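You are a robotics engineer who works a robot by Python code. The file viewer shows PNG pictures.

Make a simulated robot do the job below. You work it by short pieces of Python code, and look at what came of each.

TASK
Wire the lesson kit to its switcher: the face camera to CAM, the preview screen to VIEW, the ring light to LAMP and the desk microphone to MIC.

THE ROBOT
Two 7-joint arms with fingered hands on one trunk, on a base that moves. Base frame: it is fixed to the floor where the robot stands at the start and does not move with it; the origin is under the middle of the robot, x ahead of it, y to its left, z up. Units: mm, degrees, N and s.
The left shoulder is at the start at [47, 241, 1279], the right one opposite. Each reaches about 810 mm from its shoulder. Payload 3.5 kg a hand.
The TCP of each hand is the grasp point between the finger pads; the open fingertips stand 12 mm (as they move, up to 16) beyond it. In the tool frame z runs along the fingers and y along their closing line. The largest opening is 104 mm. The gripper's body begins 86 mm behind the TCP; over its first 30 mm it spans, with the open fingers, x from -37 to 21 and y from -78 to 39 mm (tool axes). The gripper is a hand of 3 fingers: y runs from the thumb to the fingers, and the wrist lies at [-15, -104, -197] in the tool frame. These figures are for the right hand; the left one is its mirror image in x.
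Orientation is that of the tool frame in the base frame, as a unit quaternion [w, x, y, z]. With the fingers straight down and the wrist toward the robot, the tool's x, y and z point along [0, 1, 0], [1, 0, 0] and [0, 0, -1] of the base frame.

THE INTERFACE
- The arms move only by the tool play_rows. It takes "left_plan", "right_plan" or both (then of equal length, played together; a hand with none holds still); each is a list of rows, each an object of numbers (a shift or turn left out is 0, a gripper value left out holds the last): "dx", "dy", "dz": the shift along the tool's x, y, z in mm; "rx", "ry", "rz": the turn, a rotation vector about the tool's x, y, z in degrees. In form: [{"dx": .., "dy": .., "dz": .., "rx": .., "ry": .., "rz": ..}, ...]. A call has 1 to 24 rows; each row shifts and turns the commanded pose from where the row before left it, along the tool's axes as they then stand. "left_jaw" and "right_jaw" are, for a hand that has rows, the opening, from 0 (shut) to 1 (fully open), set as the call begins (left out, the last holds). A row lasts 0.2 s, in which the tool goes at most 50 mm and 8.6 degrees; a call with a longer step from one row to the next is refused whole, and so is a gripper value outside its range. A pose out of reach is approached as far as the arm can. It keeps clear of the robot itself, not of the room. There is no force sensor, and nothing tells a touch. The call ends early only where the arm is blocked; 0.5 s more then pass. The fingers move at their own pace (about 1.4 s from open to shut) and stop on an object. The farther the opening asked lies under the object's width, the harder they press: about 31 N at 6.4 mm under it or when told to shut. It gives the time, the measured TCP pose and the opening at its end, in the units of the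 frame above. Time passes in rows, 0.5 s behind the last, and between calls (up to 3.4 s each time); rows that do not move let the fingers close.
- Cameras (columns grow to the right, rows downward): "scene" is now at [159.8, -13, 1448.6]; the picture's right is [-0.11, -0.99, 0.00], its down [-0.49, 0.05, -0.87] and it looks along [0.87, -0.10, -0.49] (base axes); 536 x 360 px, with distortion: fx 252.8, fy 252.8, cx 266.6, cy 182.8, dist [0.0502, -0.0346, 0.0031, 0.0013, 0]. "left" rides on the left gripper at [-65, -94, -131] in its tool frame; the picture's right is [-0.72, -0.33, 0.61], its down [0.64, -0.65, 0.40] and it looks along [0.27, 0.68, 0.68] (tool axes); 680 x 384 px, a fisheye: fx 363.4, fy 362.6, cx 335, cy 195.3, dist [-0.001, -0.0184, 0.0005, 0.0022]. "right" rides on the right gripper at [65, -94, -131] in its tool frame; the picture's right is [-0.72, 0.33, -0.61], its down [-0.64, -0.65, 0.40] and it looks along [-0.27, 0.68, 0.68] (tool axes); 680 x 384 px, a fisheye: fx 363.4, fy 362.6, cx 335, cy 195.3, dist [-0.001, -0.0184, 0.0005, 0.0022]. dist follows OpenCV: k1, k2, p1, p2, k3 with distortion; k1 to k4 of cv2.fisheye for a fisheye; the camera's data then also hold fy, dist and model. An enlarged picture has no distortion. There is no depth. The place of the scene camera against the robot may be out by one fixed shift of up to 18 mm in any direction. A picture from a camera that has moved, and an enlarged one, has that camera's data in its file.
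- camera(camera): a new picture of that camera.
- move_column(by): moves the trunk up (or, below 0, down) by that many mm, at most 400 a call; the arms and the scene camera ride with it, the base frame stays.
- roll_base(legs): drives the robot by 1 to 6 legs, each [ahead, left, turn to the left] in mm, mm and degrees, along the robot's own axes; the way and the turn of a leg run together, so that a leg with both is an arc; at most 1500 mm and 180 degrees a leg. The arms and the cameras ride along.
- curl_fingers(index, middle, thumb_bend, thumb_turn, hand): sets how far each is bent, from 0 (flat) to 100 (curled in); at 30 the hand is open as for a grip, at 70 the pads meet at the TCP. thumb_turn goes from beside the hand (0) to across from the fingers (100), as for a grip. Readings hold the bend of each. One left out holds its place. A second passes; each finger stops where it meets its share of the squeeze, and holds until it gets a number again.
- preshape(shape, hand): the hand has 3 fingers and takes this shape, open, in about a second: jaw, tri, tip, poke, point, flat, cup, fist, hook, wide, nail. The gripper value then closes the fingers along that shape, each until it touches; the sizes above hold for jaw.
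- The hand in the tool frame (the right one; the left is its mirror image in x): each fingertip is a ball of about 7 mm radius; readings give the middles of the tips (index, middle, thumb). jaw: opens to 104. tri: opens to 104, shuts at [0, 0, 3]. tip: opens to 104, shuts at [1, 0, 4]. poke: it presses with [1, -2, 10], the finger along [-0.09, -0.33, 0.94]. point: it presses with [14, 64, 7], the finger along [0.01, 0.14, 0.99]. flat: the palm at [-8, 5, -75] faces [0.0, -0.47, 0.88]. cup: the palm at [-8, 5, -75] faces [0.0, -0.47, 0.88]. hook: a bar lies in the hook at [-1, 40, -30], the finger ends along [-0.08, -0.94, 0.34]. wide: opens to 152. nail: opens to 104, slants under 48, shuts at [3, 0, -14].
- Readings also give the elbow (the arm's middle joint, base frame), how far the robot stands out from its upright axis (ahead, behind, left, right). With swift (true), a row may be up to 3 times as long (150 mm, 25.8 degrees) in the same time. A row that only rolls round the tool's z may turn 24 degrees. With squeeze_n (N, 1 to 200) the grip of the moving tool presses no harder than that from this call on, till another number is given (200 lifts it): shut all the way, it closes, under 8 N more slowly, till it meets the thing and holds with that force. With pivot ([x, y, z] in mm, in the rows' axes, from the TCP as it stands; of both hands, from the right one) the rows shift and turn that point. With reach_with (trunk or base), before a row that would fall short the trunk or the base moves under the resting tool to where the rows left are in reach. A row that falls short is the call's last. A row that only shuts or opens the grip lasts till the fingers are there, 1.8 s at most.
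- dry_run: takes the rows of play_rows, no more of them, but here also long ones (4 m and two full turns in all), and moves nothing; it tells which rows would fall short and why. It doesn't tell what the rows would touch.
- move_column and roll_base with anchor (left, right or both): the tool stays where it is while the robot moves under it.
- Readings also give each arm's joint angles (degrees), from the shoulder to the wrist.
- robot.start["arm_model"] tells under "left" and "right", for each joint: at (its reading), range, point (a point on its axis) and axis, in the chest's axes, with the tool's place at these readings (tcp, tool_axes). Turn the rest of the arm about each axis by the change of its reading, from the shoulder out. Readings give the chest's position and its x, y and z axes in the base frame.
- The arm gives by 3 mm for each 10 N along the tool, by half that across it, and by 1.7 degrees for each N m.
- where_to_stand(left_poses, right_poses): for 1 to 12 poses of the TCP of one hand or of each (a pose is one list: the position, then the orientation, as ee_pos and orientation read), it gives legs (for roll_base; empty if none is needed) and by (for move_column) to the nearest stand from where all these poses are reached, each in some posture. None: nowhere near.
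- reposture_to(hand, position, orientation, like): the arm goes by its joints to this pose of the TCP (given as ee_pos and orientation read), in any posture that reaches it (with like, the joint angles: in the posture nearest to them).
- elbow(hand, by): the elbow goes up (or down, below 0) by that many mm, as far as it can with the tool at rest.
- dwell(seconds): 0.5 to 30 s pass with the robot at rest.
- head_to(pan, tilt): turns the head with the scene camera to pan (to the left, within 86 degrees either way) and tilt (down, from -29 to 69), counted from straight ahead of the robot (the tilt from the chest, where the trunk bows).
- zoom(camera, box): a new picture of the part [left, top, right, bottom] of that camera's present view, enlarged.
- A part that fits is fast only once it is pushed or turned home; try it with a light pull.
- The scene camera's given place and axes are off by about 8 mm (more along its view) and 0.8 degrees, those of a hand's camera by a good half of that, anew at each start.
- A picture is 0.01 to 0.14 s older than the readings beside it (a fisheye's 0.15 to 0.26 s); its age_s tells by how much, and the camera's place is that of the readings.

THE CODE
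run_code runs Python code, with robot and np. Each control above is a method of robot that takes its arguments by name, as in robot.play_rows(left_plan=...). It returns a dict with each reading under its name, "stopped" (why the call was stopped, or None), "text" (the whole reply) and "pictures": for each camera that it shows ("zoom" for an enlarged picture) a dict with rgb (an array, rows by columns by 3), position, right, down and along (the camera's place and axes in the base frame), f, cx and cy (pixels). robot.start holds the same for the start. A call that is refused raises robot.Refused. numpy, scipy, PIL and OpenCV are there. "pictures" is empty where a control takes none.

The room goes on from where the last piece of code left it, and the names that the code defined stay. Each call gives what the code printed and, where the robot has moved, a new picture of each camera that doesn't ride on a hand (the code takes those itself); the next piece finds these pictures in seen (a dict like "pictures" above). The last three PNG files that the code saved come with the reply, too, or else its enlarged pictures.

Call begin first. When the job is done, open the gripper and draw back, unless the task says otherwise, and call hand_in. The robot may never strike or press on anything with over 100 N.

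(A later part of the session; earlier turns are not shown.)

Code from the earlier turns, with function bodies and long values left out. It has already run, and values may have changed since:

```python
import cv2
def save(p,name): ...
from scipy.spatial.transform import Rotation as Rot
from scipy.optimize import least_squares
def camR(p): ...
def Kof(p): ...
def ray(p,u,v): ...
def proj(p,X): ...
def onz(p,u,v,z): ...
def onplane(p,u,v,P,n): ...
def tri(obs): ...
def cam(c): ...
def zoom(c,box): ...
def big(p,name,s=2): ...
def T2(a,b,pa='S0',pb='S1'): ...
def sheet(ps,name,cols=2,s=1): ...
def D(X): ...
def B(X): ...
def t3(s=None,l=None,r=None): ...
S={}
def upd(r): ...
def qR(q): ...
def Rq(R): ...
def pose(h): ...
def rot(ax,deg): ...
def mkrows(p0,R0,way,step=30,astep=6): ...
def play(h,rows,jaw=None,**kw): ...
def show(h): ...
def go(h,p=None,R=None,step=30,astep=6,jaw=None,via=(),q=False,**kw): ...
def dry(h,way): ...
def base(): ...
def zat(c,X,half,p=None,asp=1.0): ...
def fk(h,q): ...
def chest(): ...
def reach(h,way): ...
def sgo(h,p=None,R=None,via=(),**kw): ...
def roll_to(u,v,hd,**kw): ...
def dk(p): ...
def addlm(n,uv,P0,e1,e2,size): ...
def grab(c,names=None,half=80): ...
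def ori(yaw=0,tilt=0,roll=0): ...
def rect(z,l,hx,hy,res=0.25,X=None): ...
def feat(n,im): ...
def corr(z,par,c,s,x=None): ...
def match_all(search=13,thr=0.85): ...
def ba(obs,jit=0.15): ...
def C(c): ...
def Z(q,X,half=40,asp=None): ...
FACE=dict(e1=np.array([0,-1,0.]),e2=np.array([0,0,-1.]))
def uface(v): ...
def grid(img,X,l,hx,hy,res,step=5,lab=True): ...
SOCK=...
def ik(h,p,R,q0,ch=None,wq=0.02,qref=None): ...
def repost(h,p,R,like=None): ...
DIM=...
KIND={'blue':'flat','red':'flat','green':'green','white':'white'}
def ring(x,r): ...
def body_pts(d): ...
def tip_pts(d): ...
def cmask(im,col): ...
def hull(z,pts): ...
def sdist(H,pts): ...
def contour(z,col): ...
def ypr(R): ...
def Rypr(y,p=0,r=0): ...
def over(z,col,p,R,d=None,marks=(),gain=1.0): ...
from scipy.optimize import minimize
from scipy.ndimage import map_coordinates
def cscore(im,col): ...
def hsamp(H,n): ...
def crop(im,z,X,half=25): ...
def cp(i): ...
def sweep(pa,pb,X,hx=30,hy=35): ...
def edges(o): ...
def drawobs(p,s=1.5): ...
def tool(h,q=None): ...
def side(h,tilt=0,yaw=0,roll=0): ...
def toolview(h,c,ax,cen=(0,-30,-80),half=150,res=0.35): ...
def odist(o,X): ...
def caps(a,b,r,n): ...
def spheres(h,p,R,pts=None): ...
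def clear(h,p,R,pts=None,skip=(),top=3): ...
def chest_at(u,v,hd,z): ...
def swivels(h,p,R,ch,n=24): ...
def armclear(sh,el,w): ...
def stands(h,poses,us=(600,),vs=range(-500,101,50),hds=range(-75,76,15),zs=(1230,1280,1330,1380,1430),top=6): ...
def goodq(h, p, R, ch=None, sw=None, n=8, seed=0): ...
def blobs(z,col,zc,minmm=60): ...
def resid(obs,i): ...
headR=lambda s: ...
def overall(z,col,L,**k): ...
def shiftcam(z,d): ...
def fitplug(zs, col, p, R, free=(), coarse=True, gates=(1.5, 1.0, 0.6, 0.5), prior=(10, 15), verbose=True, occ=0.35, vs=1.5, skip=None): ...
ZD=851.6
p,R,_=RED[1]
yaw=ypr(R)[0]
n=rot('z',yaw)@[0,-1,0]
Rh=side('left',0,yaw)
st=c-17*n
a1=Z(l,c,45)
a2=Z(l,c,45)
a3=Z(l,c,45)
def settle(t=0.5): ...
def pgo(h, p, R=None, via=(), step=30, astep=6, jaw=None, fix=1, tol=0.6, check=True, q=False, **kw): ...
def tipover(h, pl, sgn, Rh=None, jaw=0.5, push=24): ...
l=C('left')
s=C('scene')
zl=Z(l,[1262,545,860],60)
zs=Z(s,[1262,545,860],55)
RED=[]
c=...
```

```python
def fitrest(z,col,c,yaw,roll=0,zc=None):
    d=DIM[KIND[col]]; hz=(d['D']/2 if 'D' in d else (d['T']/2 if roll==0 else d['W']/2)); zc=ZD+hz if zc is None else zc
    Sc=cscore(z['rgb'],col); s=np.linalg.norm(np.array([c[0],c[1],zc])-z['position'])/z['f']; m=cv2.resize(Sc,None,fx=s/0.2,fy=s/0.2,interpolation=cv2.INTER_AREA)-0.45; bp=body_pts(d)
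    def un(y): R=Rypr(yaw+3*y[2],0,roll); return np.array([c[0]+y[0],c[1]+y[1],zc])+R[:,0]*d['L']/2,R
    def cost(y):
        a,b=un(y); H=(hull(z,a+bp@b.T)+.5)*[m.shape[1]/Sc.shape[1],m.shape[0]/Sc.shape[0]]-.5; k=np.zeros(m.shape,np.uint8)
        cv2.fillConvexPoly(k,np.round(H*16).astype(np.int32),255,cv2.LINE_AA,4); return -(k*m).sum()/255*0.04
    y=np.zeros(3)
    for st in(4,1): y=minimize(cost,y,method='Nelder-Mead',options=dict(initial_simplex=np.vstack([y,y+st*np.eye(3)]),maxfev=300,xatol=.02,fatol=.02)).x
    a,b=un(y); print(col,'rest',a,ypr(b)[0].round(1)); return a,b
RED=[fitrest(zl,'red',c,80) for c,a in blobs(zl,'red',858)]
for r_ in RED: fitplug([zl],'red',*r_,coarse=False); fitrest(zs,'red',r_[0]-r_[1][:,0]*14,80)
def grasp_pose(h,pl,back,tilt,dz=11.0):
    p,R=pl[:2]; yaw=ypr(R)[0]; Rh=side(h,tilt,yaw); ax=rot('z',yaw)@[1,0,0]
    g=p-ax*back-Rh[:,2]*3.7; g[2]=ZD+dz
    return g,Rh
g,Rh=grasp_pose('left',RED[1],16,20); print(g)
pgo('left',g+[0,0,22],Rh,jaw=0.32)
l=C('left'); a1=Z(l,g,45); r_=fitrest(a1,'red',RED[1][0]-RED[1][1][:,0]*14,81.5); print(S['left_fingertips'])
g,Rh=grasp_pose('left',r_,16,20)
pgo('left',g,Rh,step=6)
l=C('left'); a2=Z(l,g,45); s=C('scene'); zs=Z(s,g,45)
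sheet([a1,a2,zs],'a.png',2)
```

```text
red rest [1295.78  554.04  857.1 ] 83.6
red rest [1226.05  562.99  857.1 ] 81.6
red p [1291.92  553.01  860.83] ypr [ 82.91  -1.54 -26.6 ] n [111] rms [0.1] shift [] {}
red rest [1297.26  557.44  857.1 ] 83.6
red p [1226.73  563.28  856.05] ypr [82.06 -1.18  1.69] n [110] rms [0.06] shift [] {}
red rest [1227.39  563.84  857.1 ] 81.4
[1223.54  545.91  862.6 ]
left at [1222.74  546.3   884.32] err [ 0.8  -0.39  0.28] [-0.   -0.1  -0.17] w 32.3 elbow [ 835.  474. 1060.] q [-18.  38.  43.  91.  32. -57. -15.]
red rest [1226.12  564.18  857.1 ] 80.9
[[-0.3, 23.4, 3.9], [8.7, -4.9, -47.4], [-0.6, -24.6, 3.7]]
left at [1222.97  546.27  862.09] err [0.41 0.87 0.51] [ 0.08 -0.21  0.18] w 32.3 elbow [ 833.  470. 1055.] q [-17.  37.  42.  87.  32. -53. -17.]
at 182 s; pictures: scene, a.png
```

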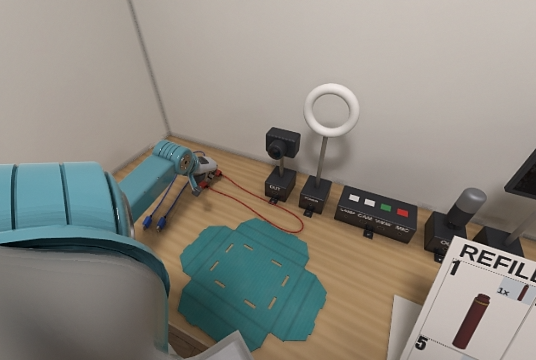

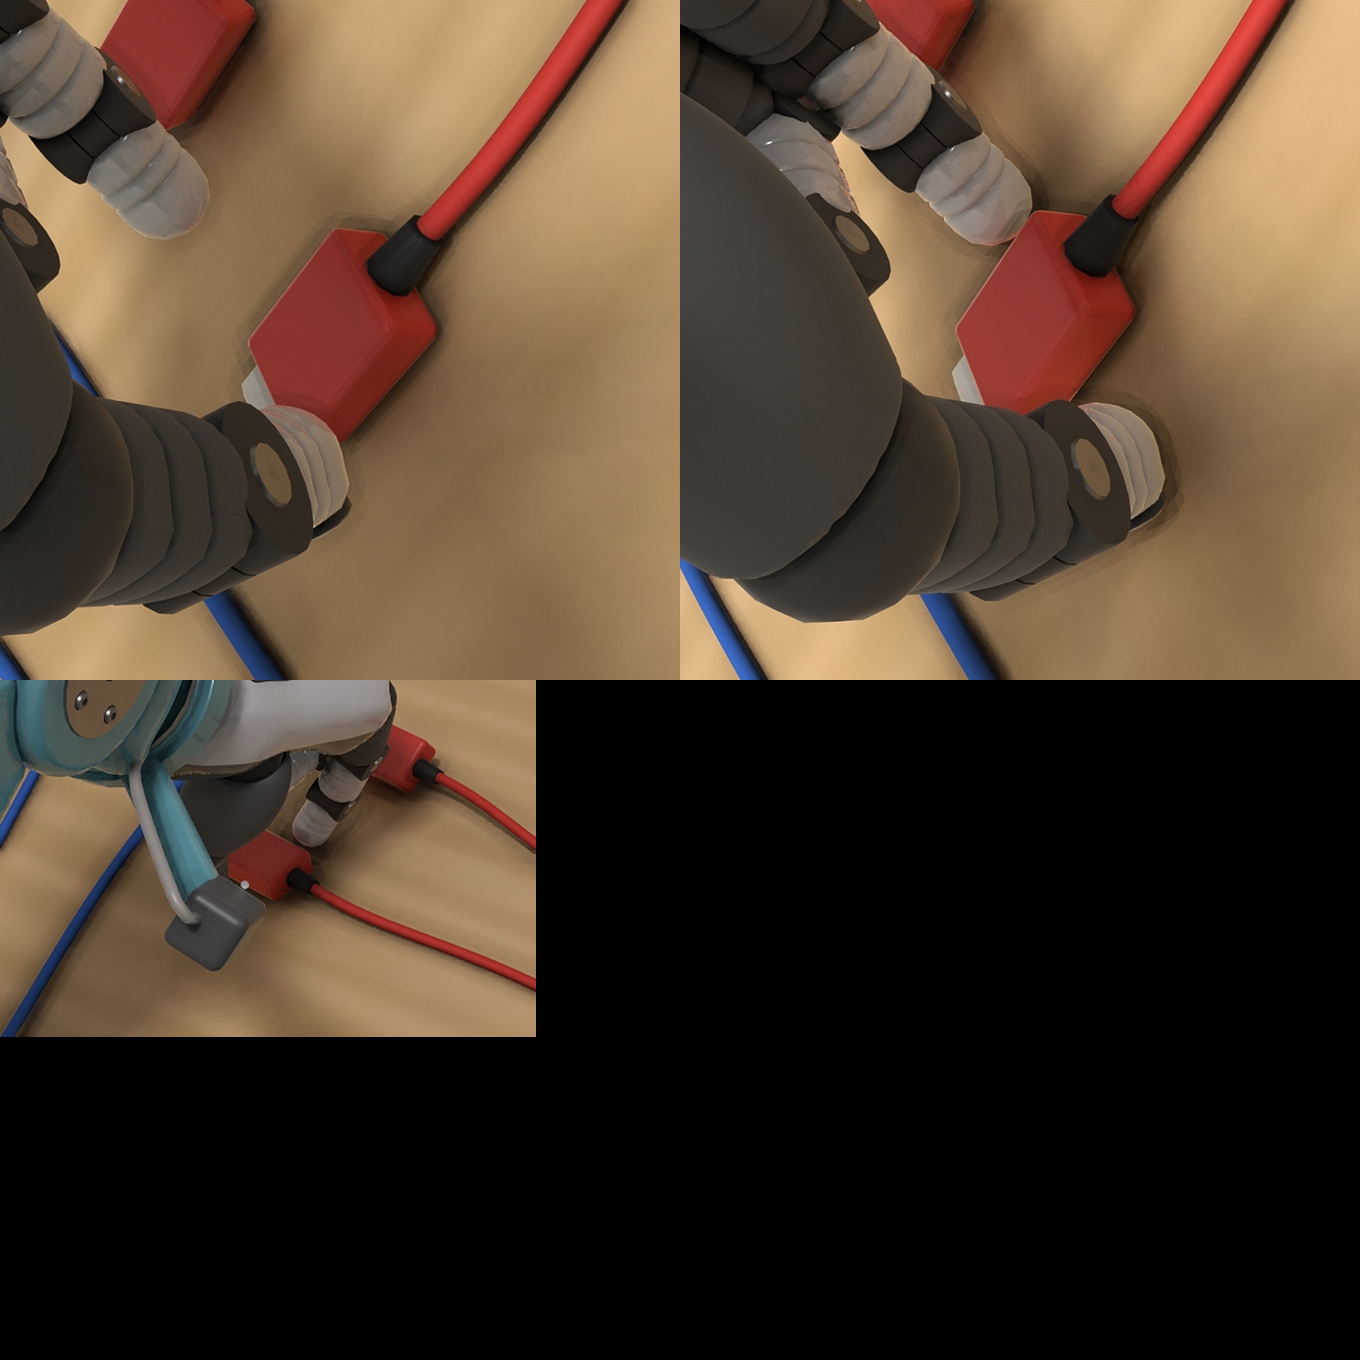

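```python
def rel(h,d,n=1,jaw=None,**kw):
    R=pose(h)[1]; v=R.T@np.array(d,float)/n
    return play(h,[dict(dx=float(v[0]),dy=float(v[1]),dz=float(v[2]))]*n,jaw,**kw)
for i in range(3):
    rel('left',[0,0,-0.8]); settle(); print(tool('left')[0],S['left_fingertips'])
```

```text
[1222.95  546.18  861.86] [[-0.3, 23.4, 3.9], [8.7, -4.9, -47.4], [-0.6, -24.6, 3.7]]
[1221.94  546.14  862.3 ] [[-0.3, 23.4, 3.9], [8.7, -4.9, -47.4], [-0.3, -25.4, 2.8]]
[1221.81  545.46  861.88] [[-0.3, 23.4, 3.9], [8.7, -4.9, -47.4], [0.7, -25.1, 3.4]]
at 185 s; pictures: scene
```

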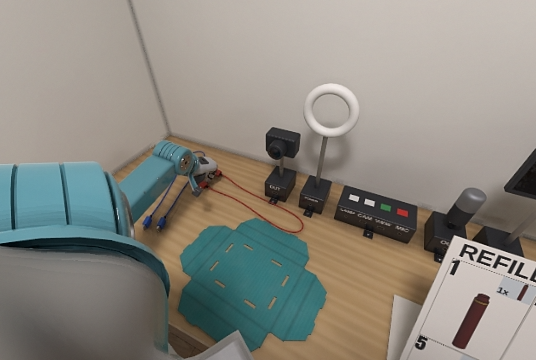

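```python
rel('left',[0,0,2.2]); settle(); print(tool('left')[0])
play('left',[dict(dx=0)],jaw=0.0); settle(); print(tool('left')[0],S['left_width'],S['left_fingertips'])
l=C('left'); a1=Z(l,g,35)
rel('left',[0,0,40],n=5); settle(); print(tool('left')[0],S['left_width'],S['left_fingertips'])
l=C('left'); pt,Rt=tool('left',l); a2=Z(l,pt,35)
R0=Rypr(81); p0=pt+Rt[:,2]*3.7+R0[:,0]*16-[0,0,2]
pl=fitplug([a2],'red',p0,R0,prior=(3,8))
print('in hand',Rt.T@(pl[0]-pt))
sheet([a1,over(a2,'red',*pl[:2])],'a.png',2)
```

```text
[1221.67  546.55  861.93]
[1221.98  546.1   862.59] 14.3 [[-2.5, 13.3, 4.4], [9.1, -4.0, -50.0], [4.9, -13.8, 2.0]]
[1222.6   547.15  902.2 ] 16.5 [[-1.0, 14.4, 4.0], [9.3, -1.8, -58.6], [-0.7, -16.2, 3.1]]
red p [1224.58  564.99  894.81] ypr [84.29  1.21  1.  ] n [54] rms [0.11] shift [] {}
in hand [14.32 -0.9  13.08]
at 189 s; pictures: scene, a.png
```

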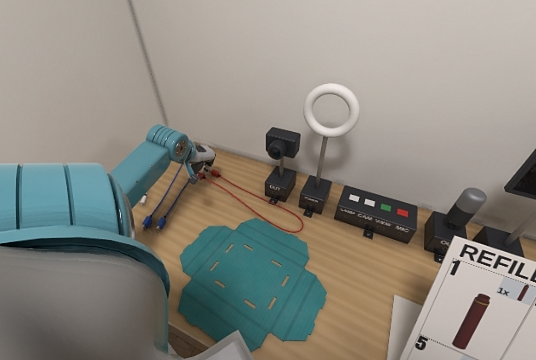

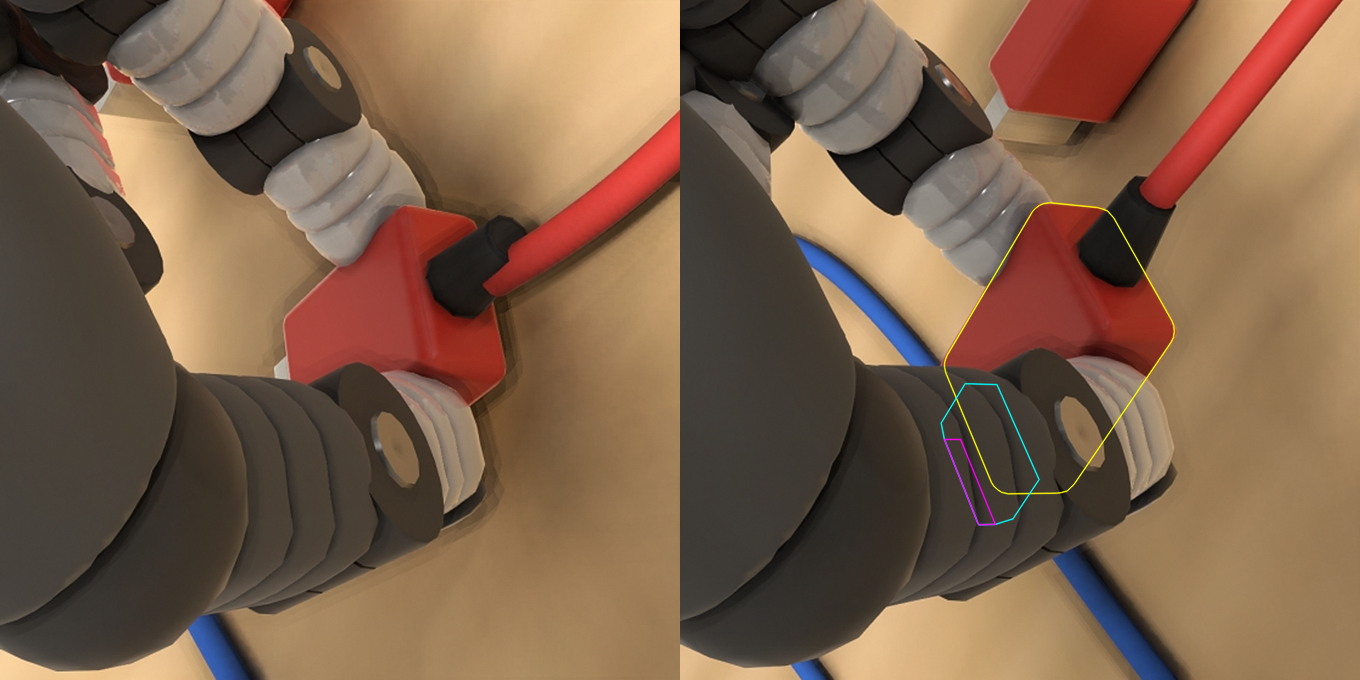

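```python
INH=(Rt.T@(pl[0]-pt),Rt.T@pl[1])
sgo('left',[1090,370,1020],side('left',20,10),via=[([1180,500,980],side('left',20,60))],step=20,astep=5); settle(1)
upd(robot.head_to(pan=45,tilt=45)); settle()
def held(h,col,cams,half=32,coarse=False,prior=(3,8),show_=True,name='a.png'):
    global INH
    l=C(h); pt,Rt=tool(h,l); p0=pt+Rt@INH[0]; R0=Rt@INH[1]; X=p0-R0[:,0]*8
    zs=[Z(l,X,half)]+[Z(C(c),X,half) for c in cams]
    a,b,_=fitplug(zs,col,p0,R0,prior=prior,coarse=coarse,vs=0.8); vs=fitplug.views
    new=(Rt.T@(a-pt),Rt.T@b); print('in hand',new[0],'change',new[0]-INH[0],np.degrees(Rot.from_matrix(b@R0.T).as_rotvec()))
    INH=new
    if show_: sheet([crop(over(z,col,a,b),z,X,half) if z['rgb'].shape[0]<600 else over(z,col,a,b) for z in vs],name,2)
    return a,b,vs
held('left','red',['scene'])
big(C('scene'),'b.png')
```

```text
left tcp [1088.53  369.82 1018.6 ] y [ 0.17 -0.99  0.  ] z [ 0.34  0.06 -0.94] w 16.5 elbow [ 759.41  524.54 1119.6 ] wrist [1017.3   463.01 1208.58] q [-43.0, 37.6, 63.5, 128.0, 88.8, -77.1, -66.4]
red p [1107.95  373.3  1012.72] ypr [10.04  1.21  1.97] n [54, 48] rms [0.2, 0.17] shift [ 0.31 -0.44  0.16] {}
in hand [14.73 -1.36 11.23] change [ 0.41 -0.46 -1.85] [ 1.26  0.47 -3.55]
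at 195 s; pictures: scene, a.png, b.png
```

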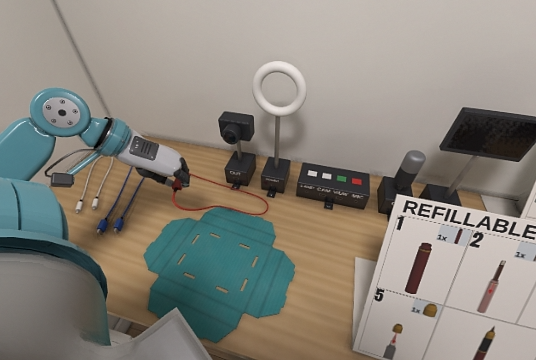

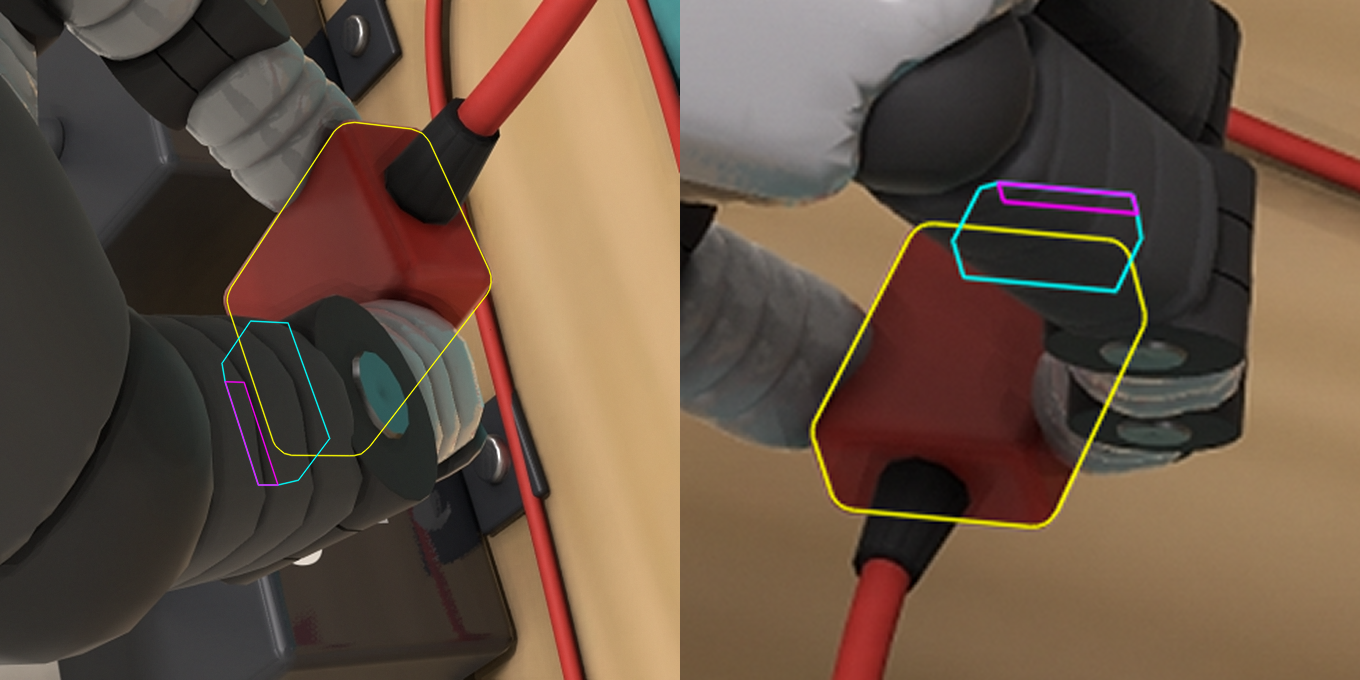

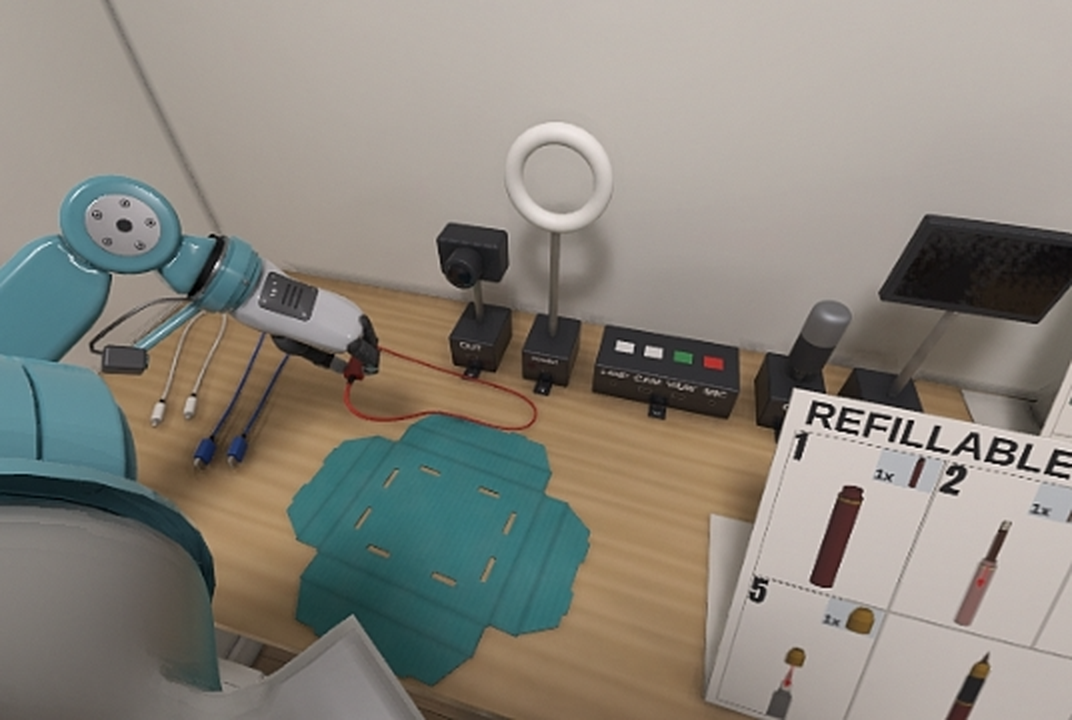

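```python
RS=rot('z',0.18)
def tool_for(name,gap,col,off=(0,0),Rp=None):
    # tool pose that puts the plug's tip gap mm before the socket face
    d=DIM[KIND[col]]; Rp=RS if Rp is None else Rp
    if 'D' in d:
        # round plug: its roll is free, keep the hand's closing line level
        a=INH[1][:,0]; y=np.array([0,1.,0]); y-=a*(a@y); y/=np.linalg.norm(y); Bh=np.stack([a,y,np.cross(a,y)],1)
        sg=-1 if HANDNOW=='left' else 1; Bw=np.stack([Rp[:,0],sg*Rp[:,1],sg*Rp[:,2]],1); Rt=Bw@Bh.T
    else:
        Ri=INH[1]
        if (side(HANDNOW)@Ri)[2,2]<0: Ri=Ri@rot('u',180)
        Rt=Rp@Ri.T
    pf=np.array(SOCK[name])+[0,off[0],off[1]]-Rp[:,0]*(gap+d['tl'])
    return pf-Rt@INH[0],Rt
HANDNOW='left'
pt,Rt=tool_for('OUT',15,'red'); print(pt,clear('left',*tool_for('OUT',-9,'red')))
pgo('left',pt,Rt,via=[([1130,340,930],side('left',20,3)),(pt-[25,0,-10],Rt)],step=15,astep=4)
a,b,vs=held('left','red',['scene'],half=45)
def tipoff(name,col,a,b):
    t=a+b[:,0]*DIM[KIND[col]]['tl']; print('tip - socket',t-SOCK[name],'ypr',ypr(b)); return t-SOCK[name]
tipoff('OUT','red',a,b)
def sockline(name):
    X=np.array(SOCK[name])
    if name in('OUT','CAM','VIEW','VIDEO'): return X+np.array([[0,8,3.2],[0,-8,3.2],[0,-8,-3.2],[0,8,-3.2]])
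    return X+ring(0,4.1 if name[0]=='M' else 3.7)
def oversock(im,z,name):
    im=np.ascontiguousarray(im); cv2.polylines(im,[np.round(proj(z,sockline(name))*16).astype(np.int32)],True,(0,255,0),1,cv2.LINE_AA,4); return im
sheet([oversock(over(z,'red',a,b,gain=1.5),z,'OUT') for z in vs],'a.png',2); big(C('left'),'b.png',1.5)
```

```text
[1225.27  315.61  885.72] [(14, 'cambox', 'fing'), (15, 'cambox', 'thumb'), (16, 'lens', 'palm')]
left at [1225.88  314.51  886.86] err [-0.6   1.09 -1.14] [-0.01  0.16  0.13] w 17.7 elbow [ 892.  479. 1088.] q [ -9.  49.  20.  88.  86. -64. -90.]
red p [1243.88  315.59  880.55] ypr [ 1.86  0.19 -2.12] n [52, 42] rms [0.12, 0.2] shift [-0.11 -0.39 -0.17] {}
in hand [14.44 -1.31 12.44] change [-0.29  0.06  1.21] [-2.13  0.32  1.81]
tip - socket [-14.21  -1.02  -0.08] ypr [ 1.86  0.19 -2.12]
at 200 s; pictures: scene, a.png, b.png
```

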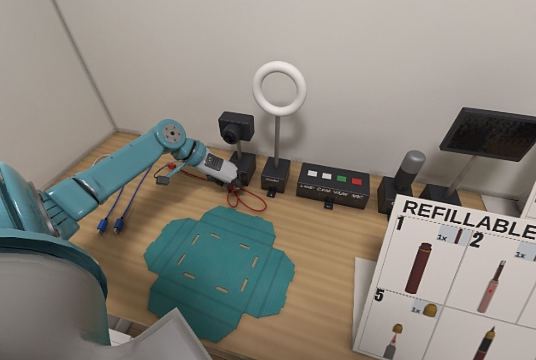

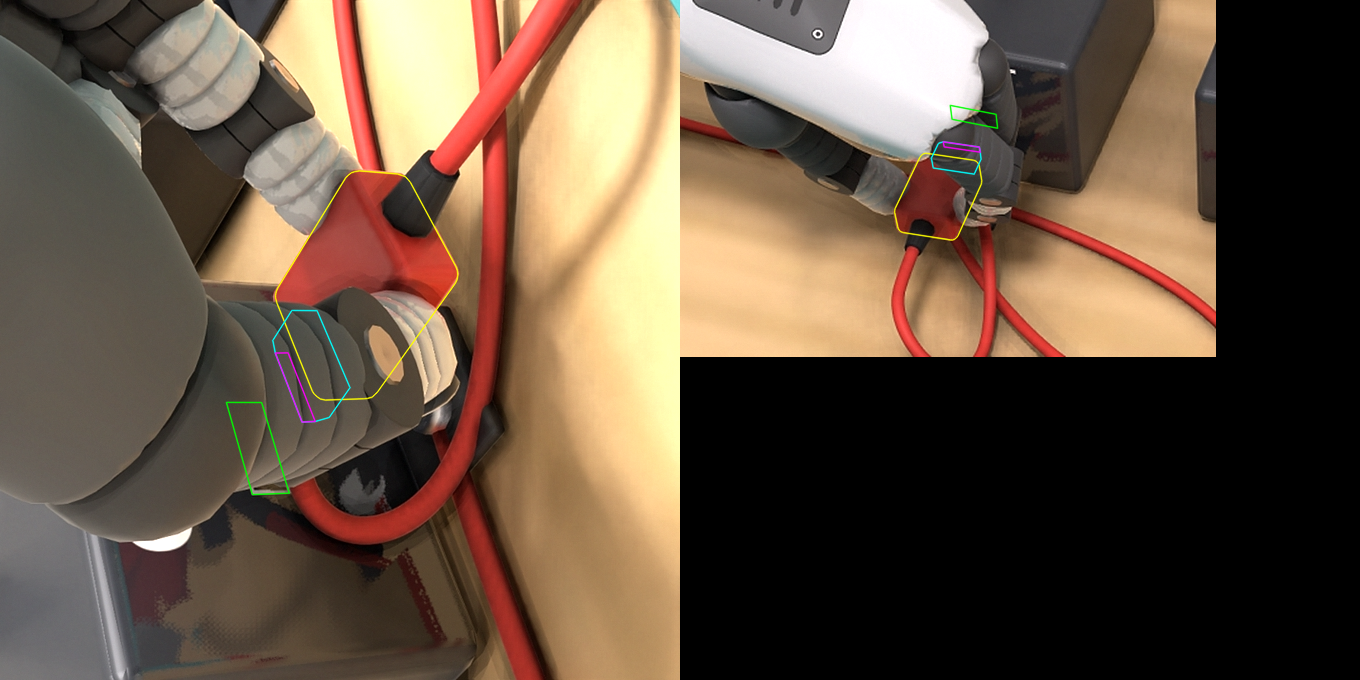

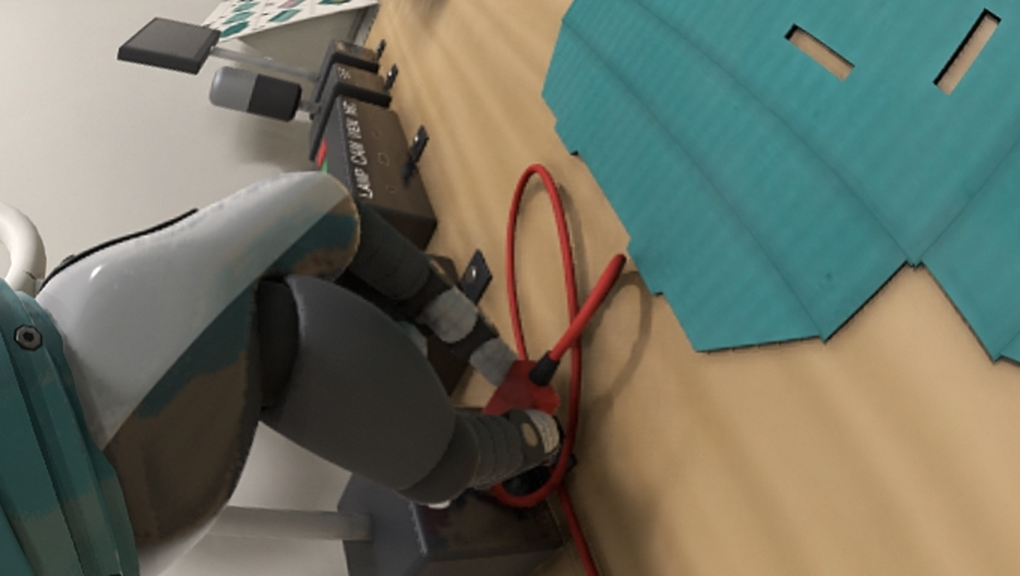

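```python
sgo('left',[980,300,1060],side('left',-15,0),via=[([1190,317,900],Rt),([1100,310,980],side('left',10,0))],step=20,astep=4); settle(1)
big(C('scene'),'b.png'); big(C('left'),'a.png',1.5)
```

```text
left tcp [ 979.26  301.19 1060.7 ] y [-0. -1.  0.] z [-0.26 -0.   -0.97] w 17.6 elbow [ 818.75  541.12 1147.8 ] wrist [1045.38  405.72 1246.58] q [-40.6, 50.5, 58.9, 131.6, 111.0, -96.4, -38.5]
at 205 s; pictures: scene, b.png, a.png
```

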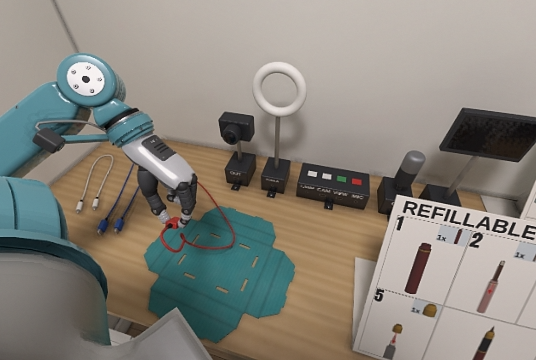

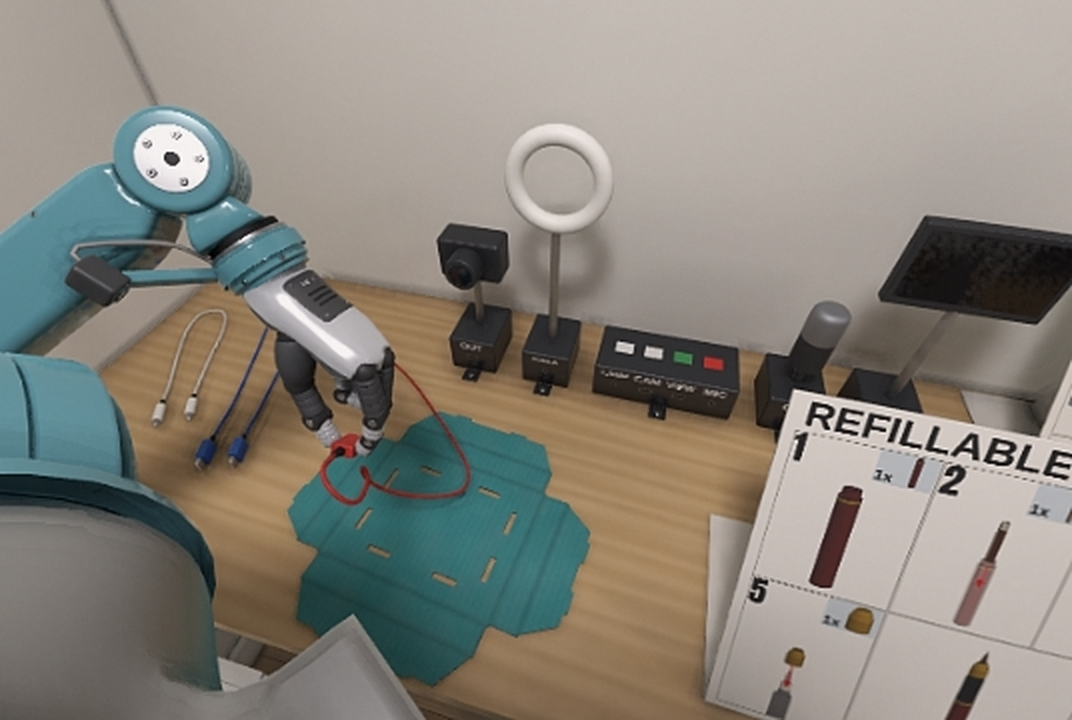

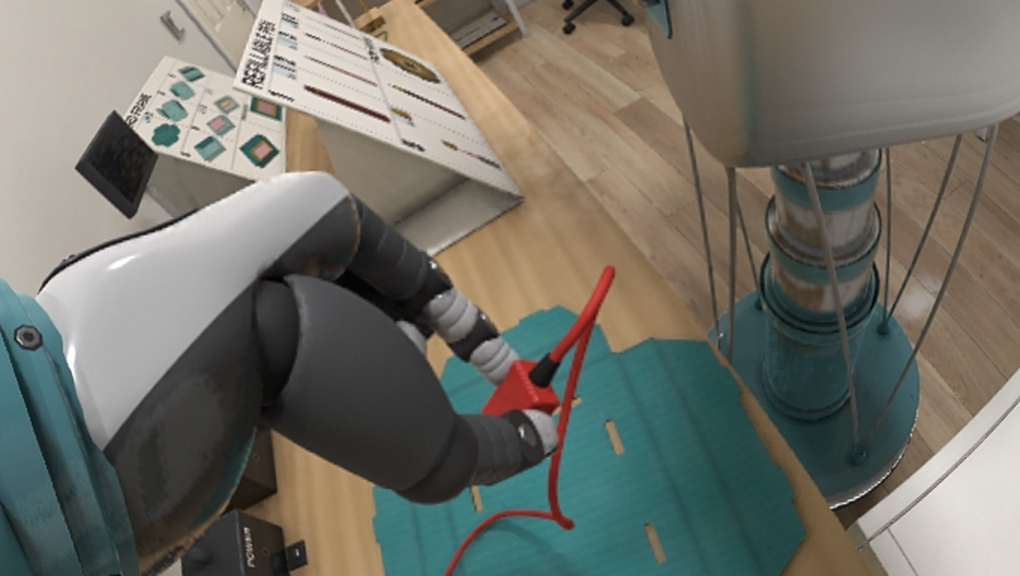

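```python
s=C('scene'); z1=Z(s,[1040,330,930],130)
sgo('left',[1000,260,1130],side('left',0,0),step=20,astep=4); settle(1)
s=C('scene'); z2=Z(s,[1040,330,930],170); z3=Z(s,[1290,540,860],60); l=C('left')
sheet([z1,z2,z3,l],'a.png',2,1.3)
```

```text
left tcp [ 999.72  260.51 1130.5 ] y [ 0. -1. -0.] z [ 0.  0. -1.] w 17.6 elbow [ 866.07  540.98 1169.  ] wrist [1014.06  364.49 1327.56] q [-33.0, 58.9, 66.9, 141.6, 112.4, -91.9, -26.6]
at 208 s; pictures: scene, a.png
```

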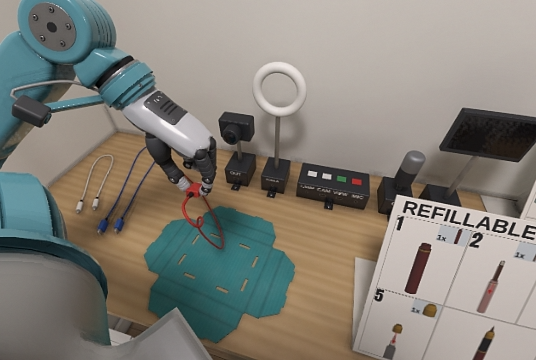

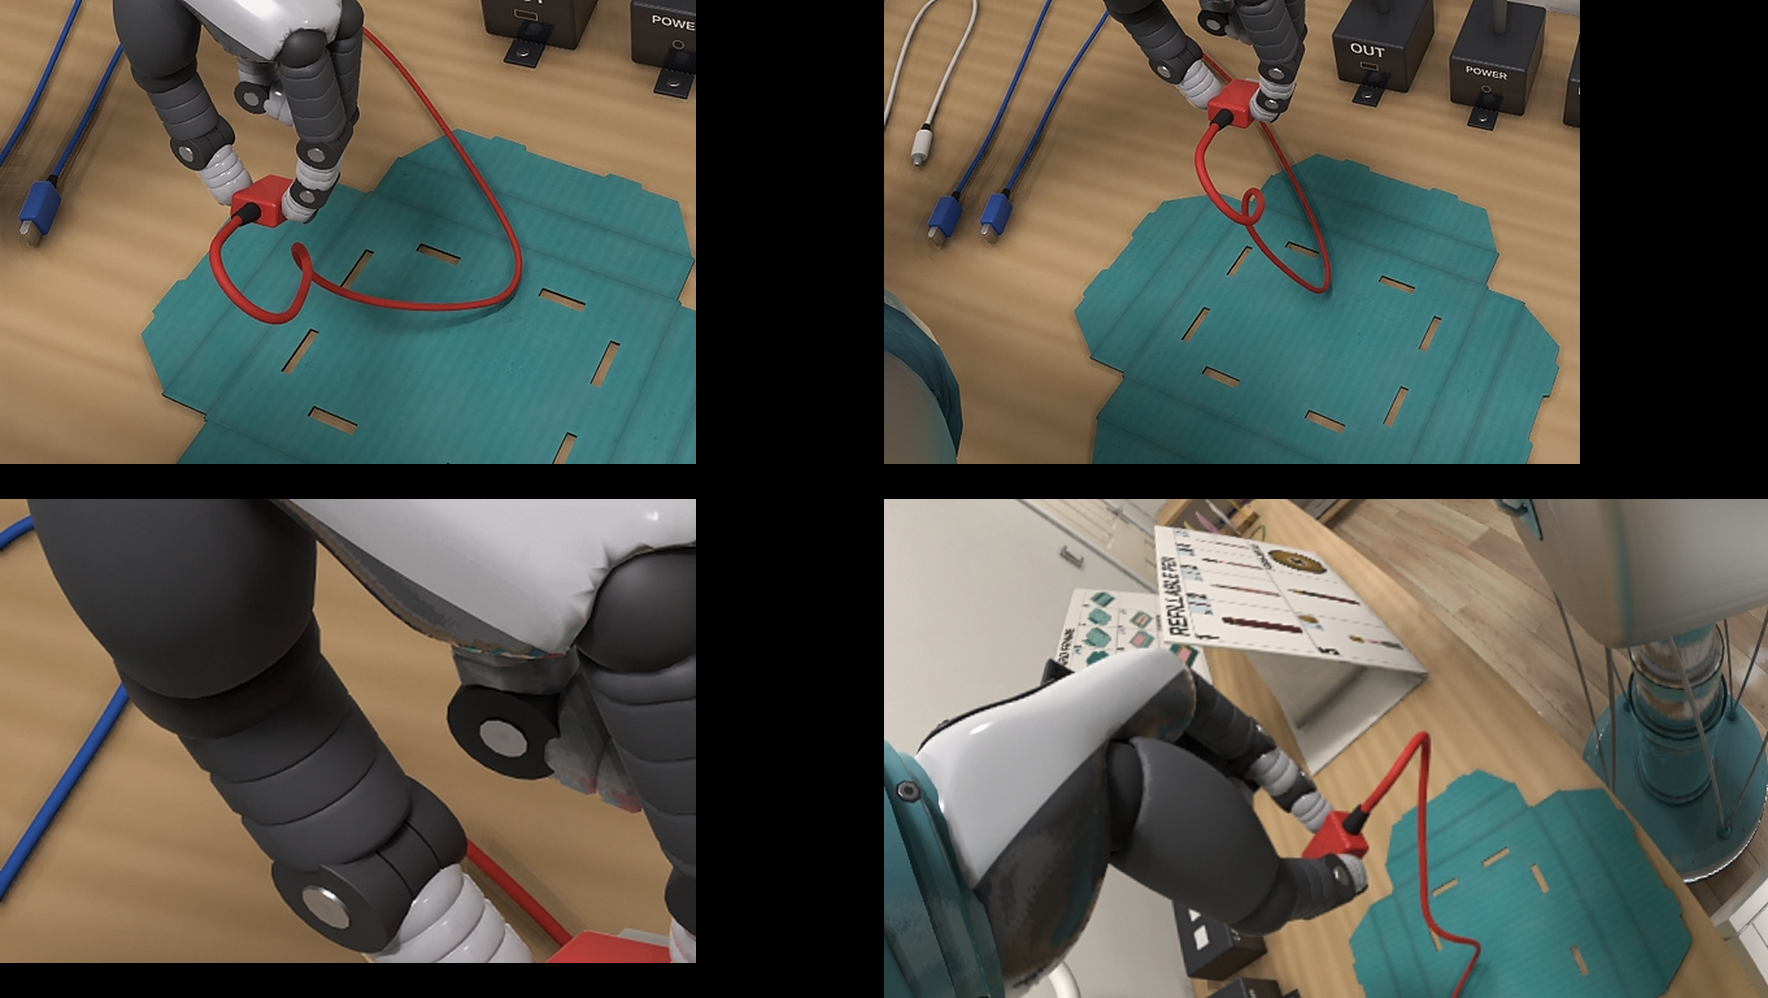

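```python
pt,Rt=tool_for('OUT',20,'red')
sgo('left',[1020,350,960],side('left',10,0),step=15,astep=4); settle()
s=C('scene'); z1=Z(s,[1080,320,880],190)
pgo('left',pt,Rt,via=[([1130,340,920],side('left',20,0))],step=15,astep=4)
s=C('scene'); z2=Z(s,[1150,340,870],190); l=C('left')
sheet([z1,z2,l],'a.png',2,1.3)
```

```text
left tcp [1020.68  351.37  959.6 ] y [-0. -1. -0.] z [ 0.17  0.   -0.99] w 17.6 elbow [ 732.18  503.92 1098.6 ] wrist [1002.12  454.69 1156.65] q [-41.9, 30.2, 54.8, 127.8, 88.0, -86.1, -75.0]
left at [1220.27  316.47  887.11] err [-0.23 -0.44 -0.29] [-0.03  0.35  0.28] w 17.7 elbow [ 886.  464. 1070.] q [ -7.  44.  24.  89.  79. -70. -92.]
at 216 s; pictures: scene, a.png
```

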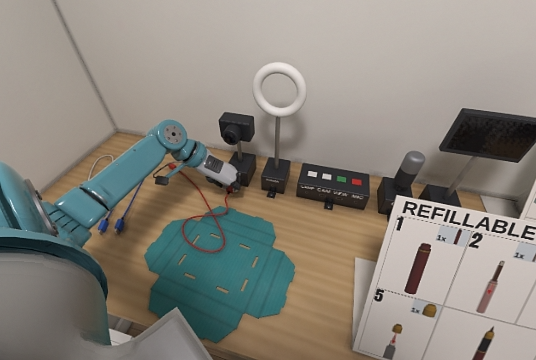

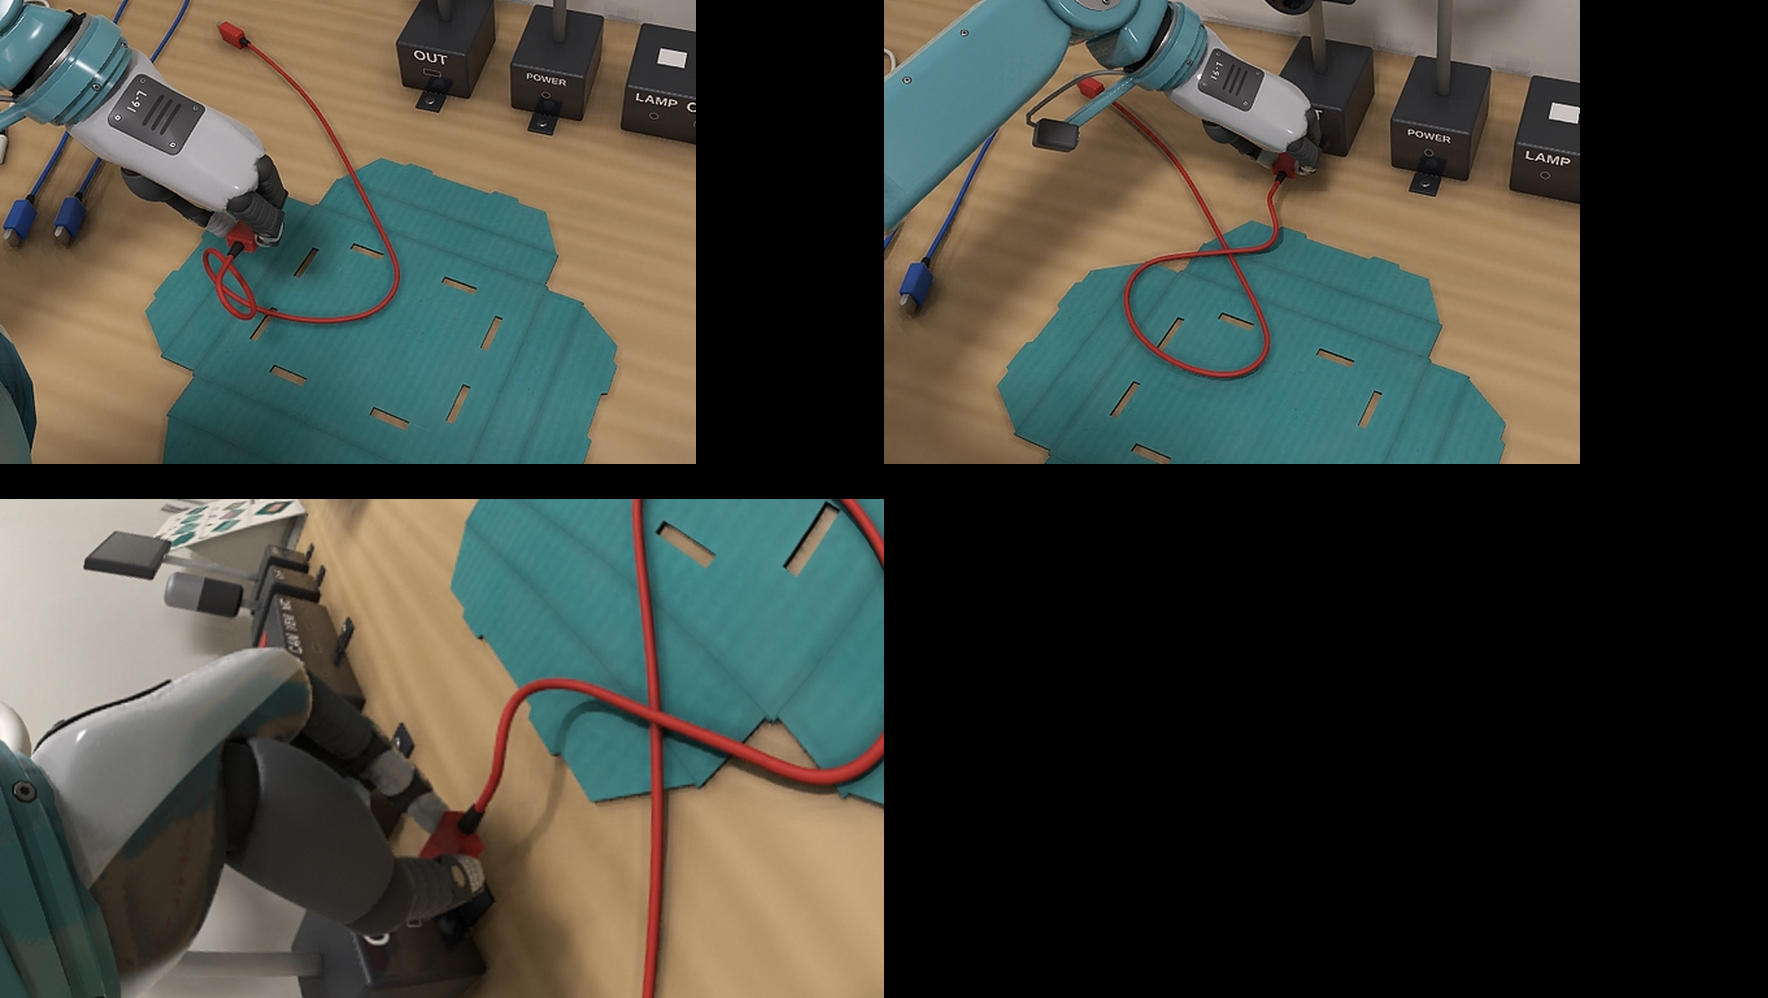

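```python
def socktpl(name,hx,hy,res):
    a=np.arange(-hx,hx+1e-6,res);b=np.arange(-hy,hy+1e-6,res);A,Bq=np.meshgrid(a,b)
    if name in('OUT','CAM','VIEW','VIDEO'): d=np.maximum(np.abs(A)-7.95,np.abs(Bq)-3.15)
    else: d=np.hypot(A,Bq)-(4.05 if name[0]=='M' else 3.62)
    return np.exp(-(d/0.4)**2).astype(np.float32)
def findsock(z,name,search=4,res=0.1):
    X=np.array(SOCK[name]); hx,hy=(10,5.5) if name in('OUT','CAM','VIEW','VIDEO') else (6,6)
    I=rect(z,FACE,hx+search,hy+search,res,X).astype(np.float32).mean(2); I=np.clip(I-cv2.medianBlur(I.astype(np.uint8),21),0,60)
    m=cv2.matchTemplate(I,socktpl(name,hx,hy,res),cv2.TM_CCOEFF_NORMED); _,mx,_,(a,b)=cv2.minMaxLoc(m)
    off=np.array([0,-(a*res-search),-(b*res-search)])
    d=X-z['position']; d/=np.linalg.norm(d)
    print(name,'seen off by',off[1:],'score',round(mx,2),'view dir',d); return off,mx,d
pt,Rt=tool_for('OUT',42,'red'); pgo('left',pt,Rt,step=10,fix=0)
l=C('left'); zl=Z(l,SOCK['OUT'],30); findsock(zl,'OUT'); s=C('scene'); zs=Z(s,SOCK['OUT'],30); findsock(zs,'OUT')
a,b,vs=held('left','red',['scene'],show_=False); tipoff('OUT','red',a,b)
sheet([oversock(zl['rgb'].copy(),zl,'OUT'),oversock(zs['rgb'].copy(),zs,'OUT')]+[over(z,'red',a,b,gain=1.3) for z in vs],'a.png',2)
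```

```text
left at [1198.87  315.68  886.66] err [-0.83  0.28  0.16] [-0.06 -0.13 -0.17] w 17.6 elbow [ 868.  471. 1068.] q [-12.  42.  27.  94.  79. -70. -89.]
OUT seen off by [-1.5 -1. ] score 0.65 view dir [ 0.78 -0.43 -0.46]
OUT seen off by [ 0.3 -0.1] score 0.72 view dir [ 0.65  0.3  -0.69]
red p [1216.57  317.16  880.93] ypr [0.76 0.75 1.82] n [52, 37] rms [0.11, 0.22] shift [-1.19 -0.75 -1.15] {}
in hand [14.32 -1.94 11.82] change [-0.13 -0.63 -0.63] [1.75 0.63 0.4 ]
tip - socket [-41.52   0.38   0.22] ypr [0.76 0.75 1.82]
at 217 s; pictures: scene, a.png
```

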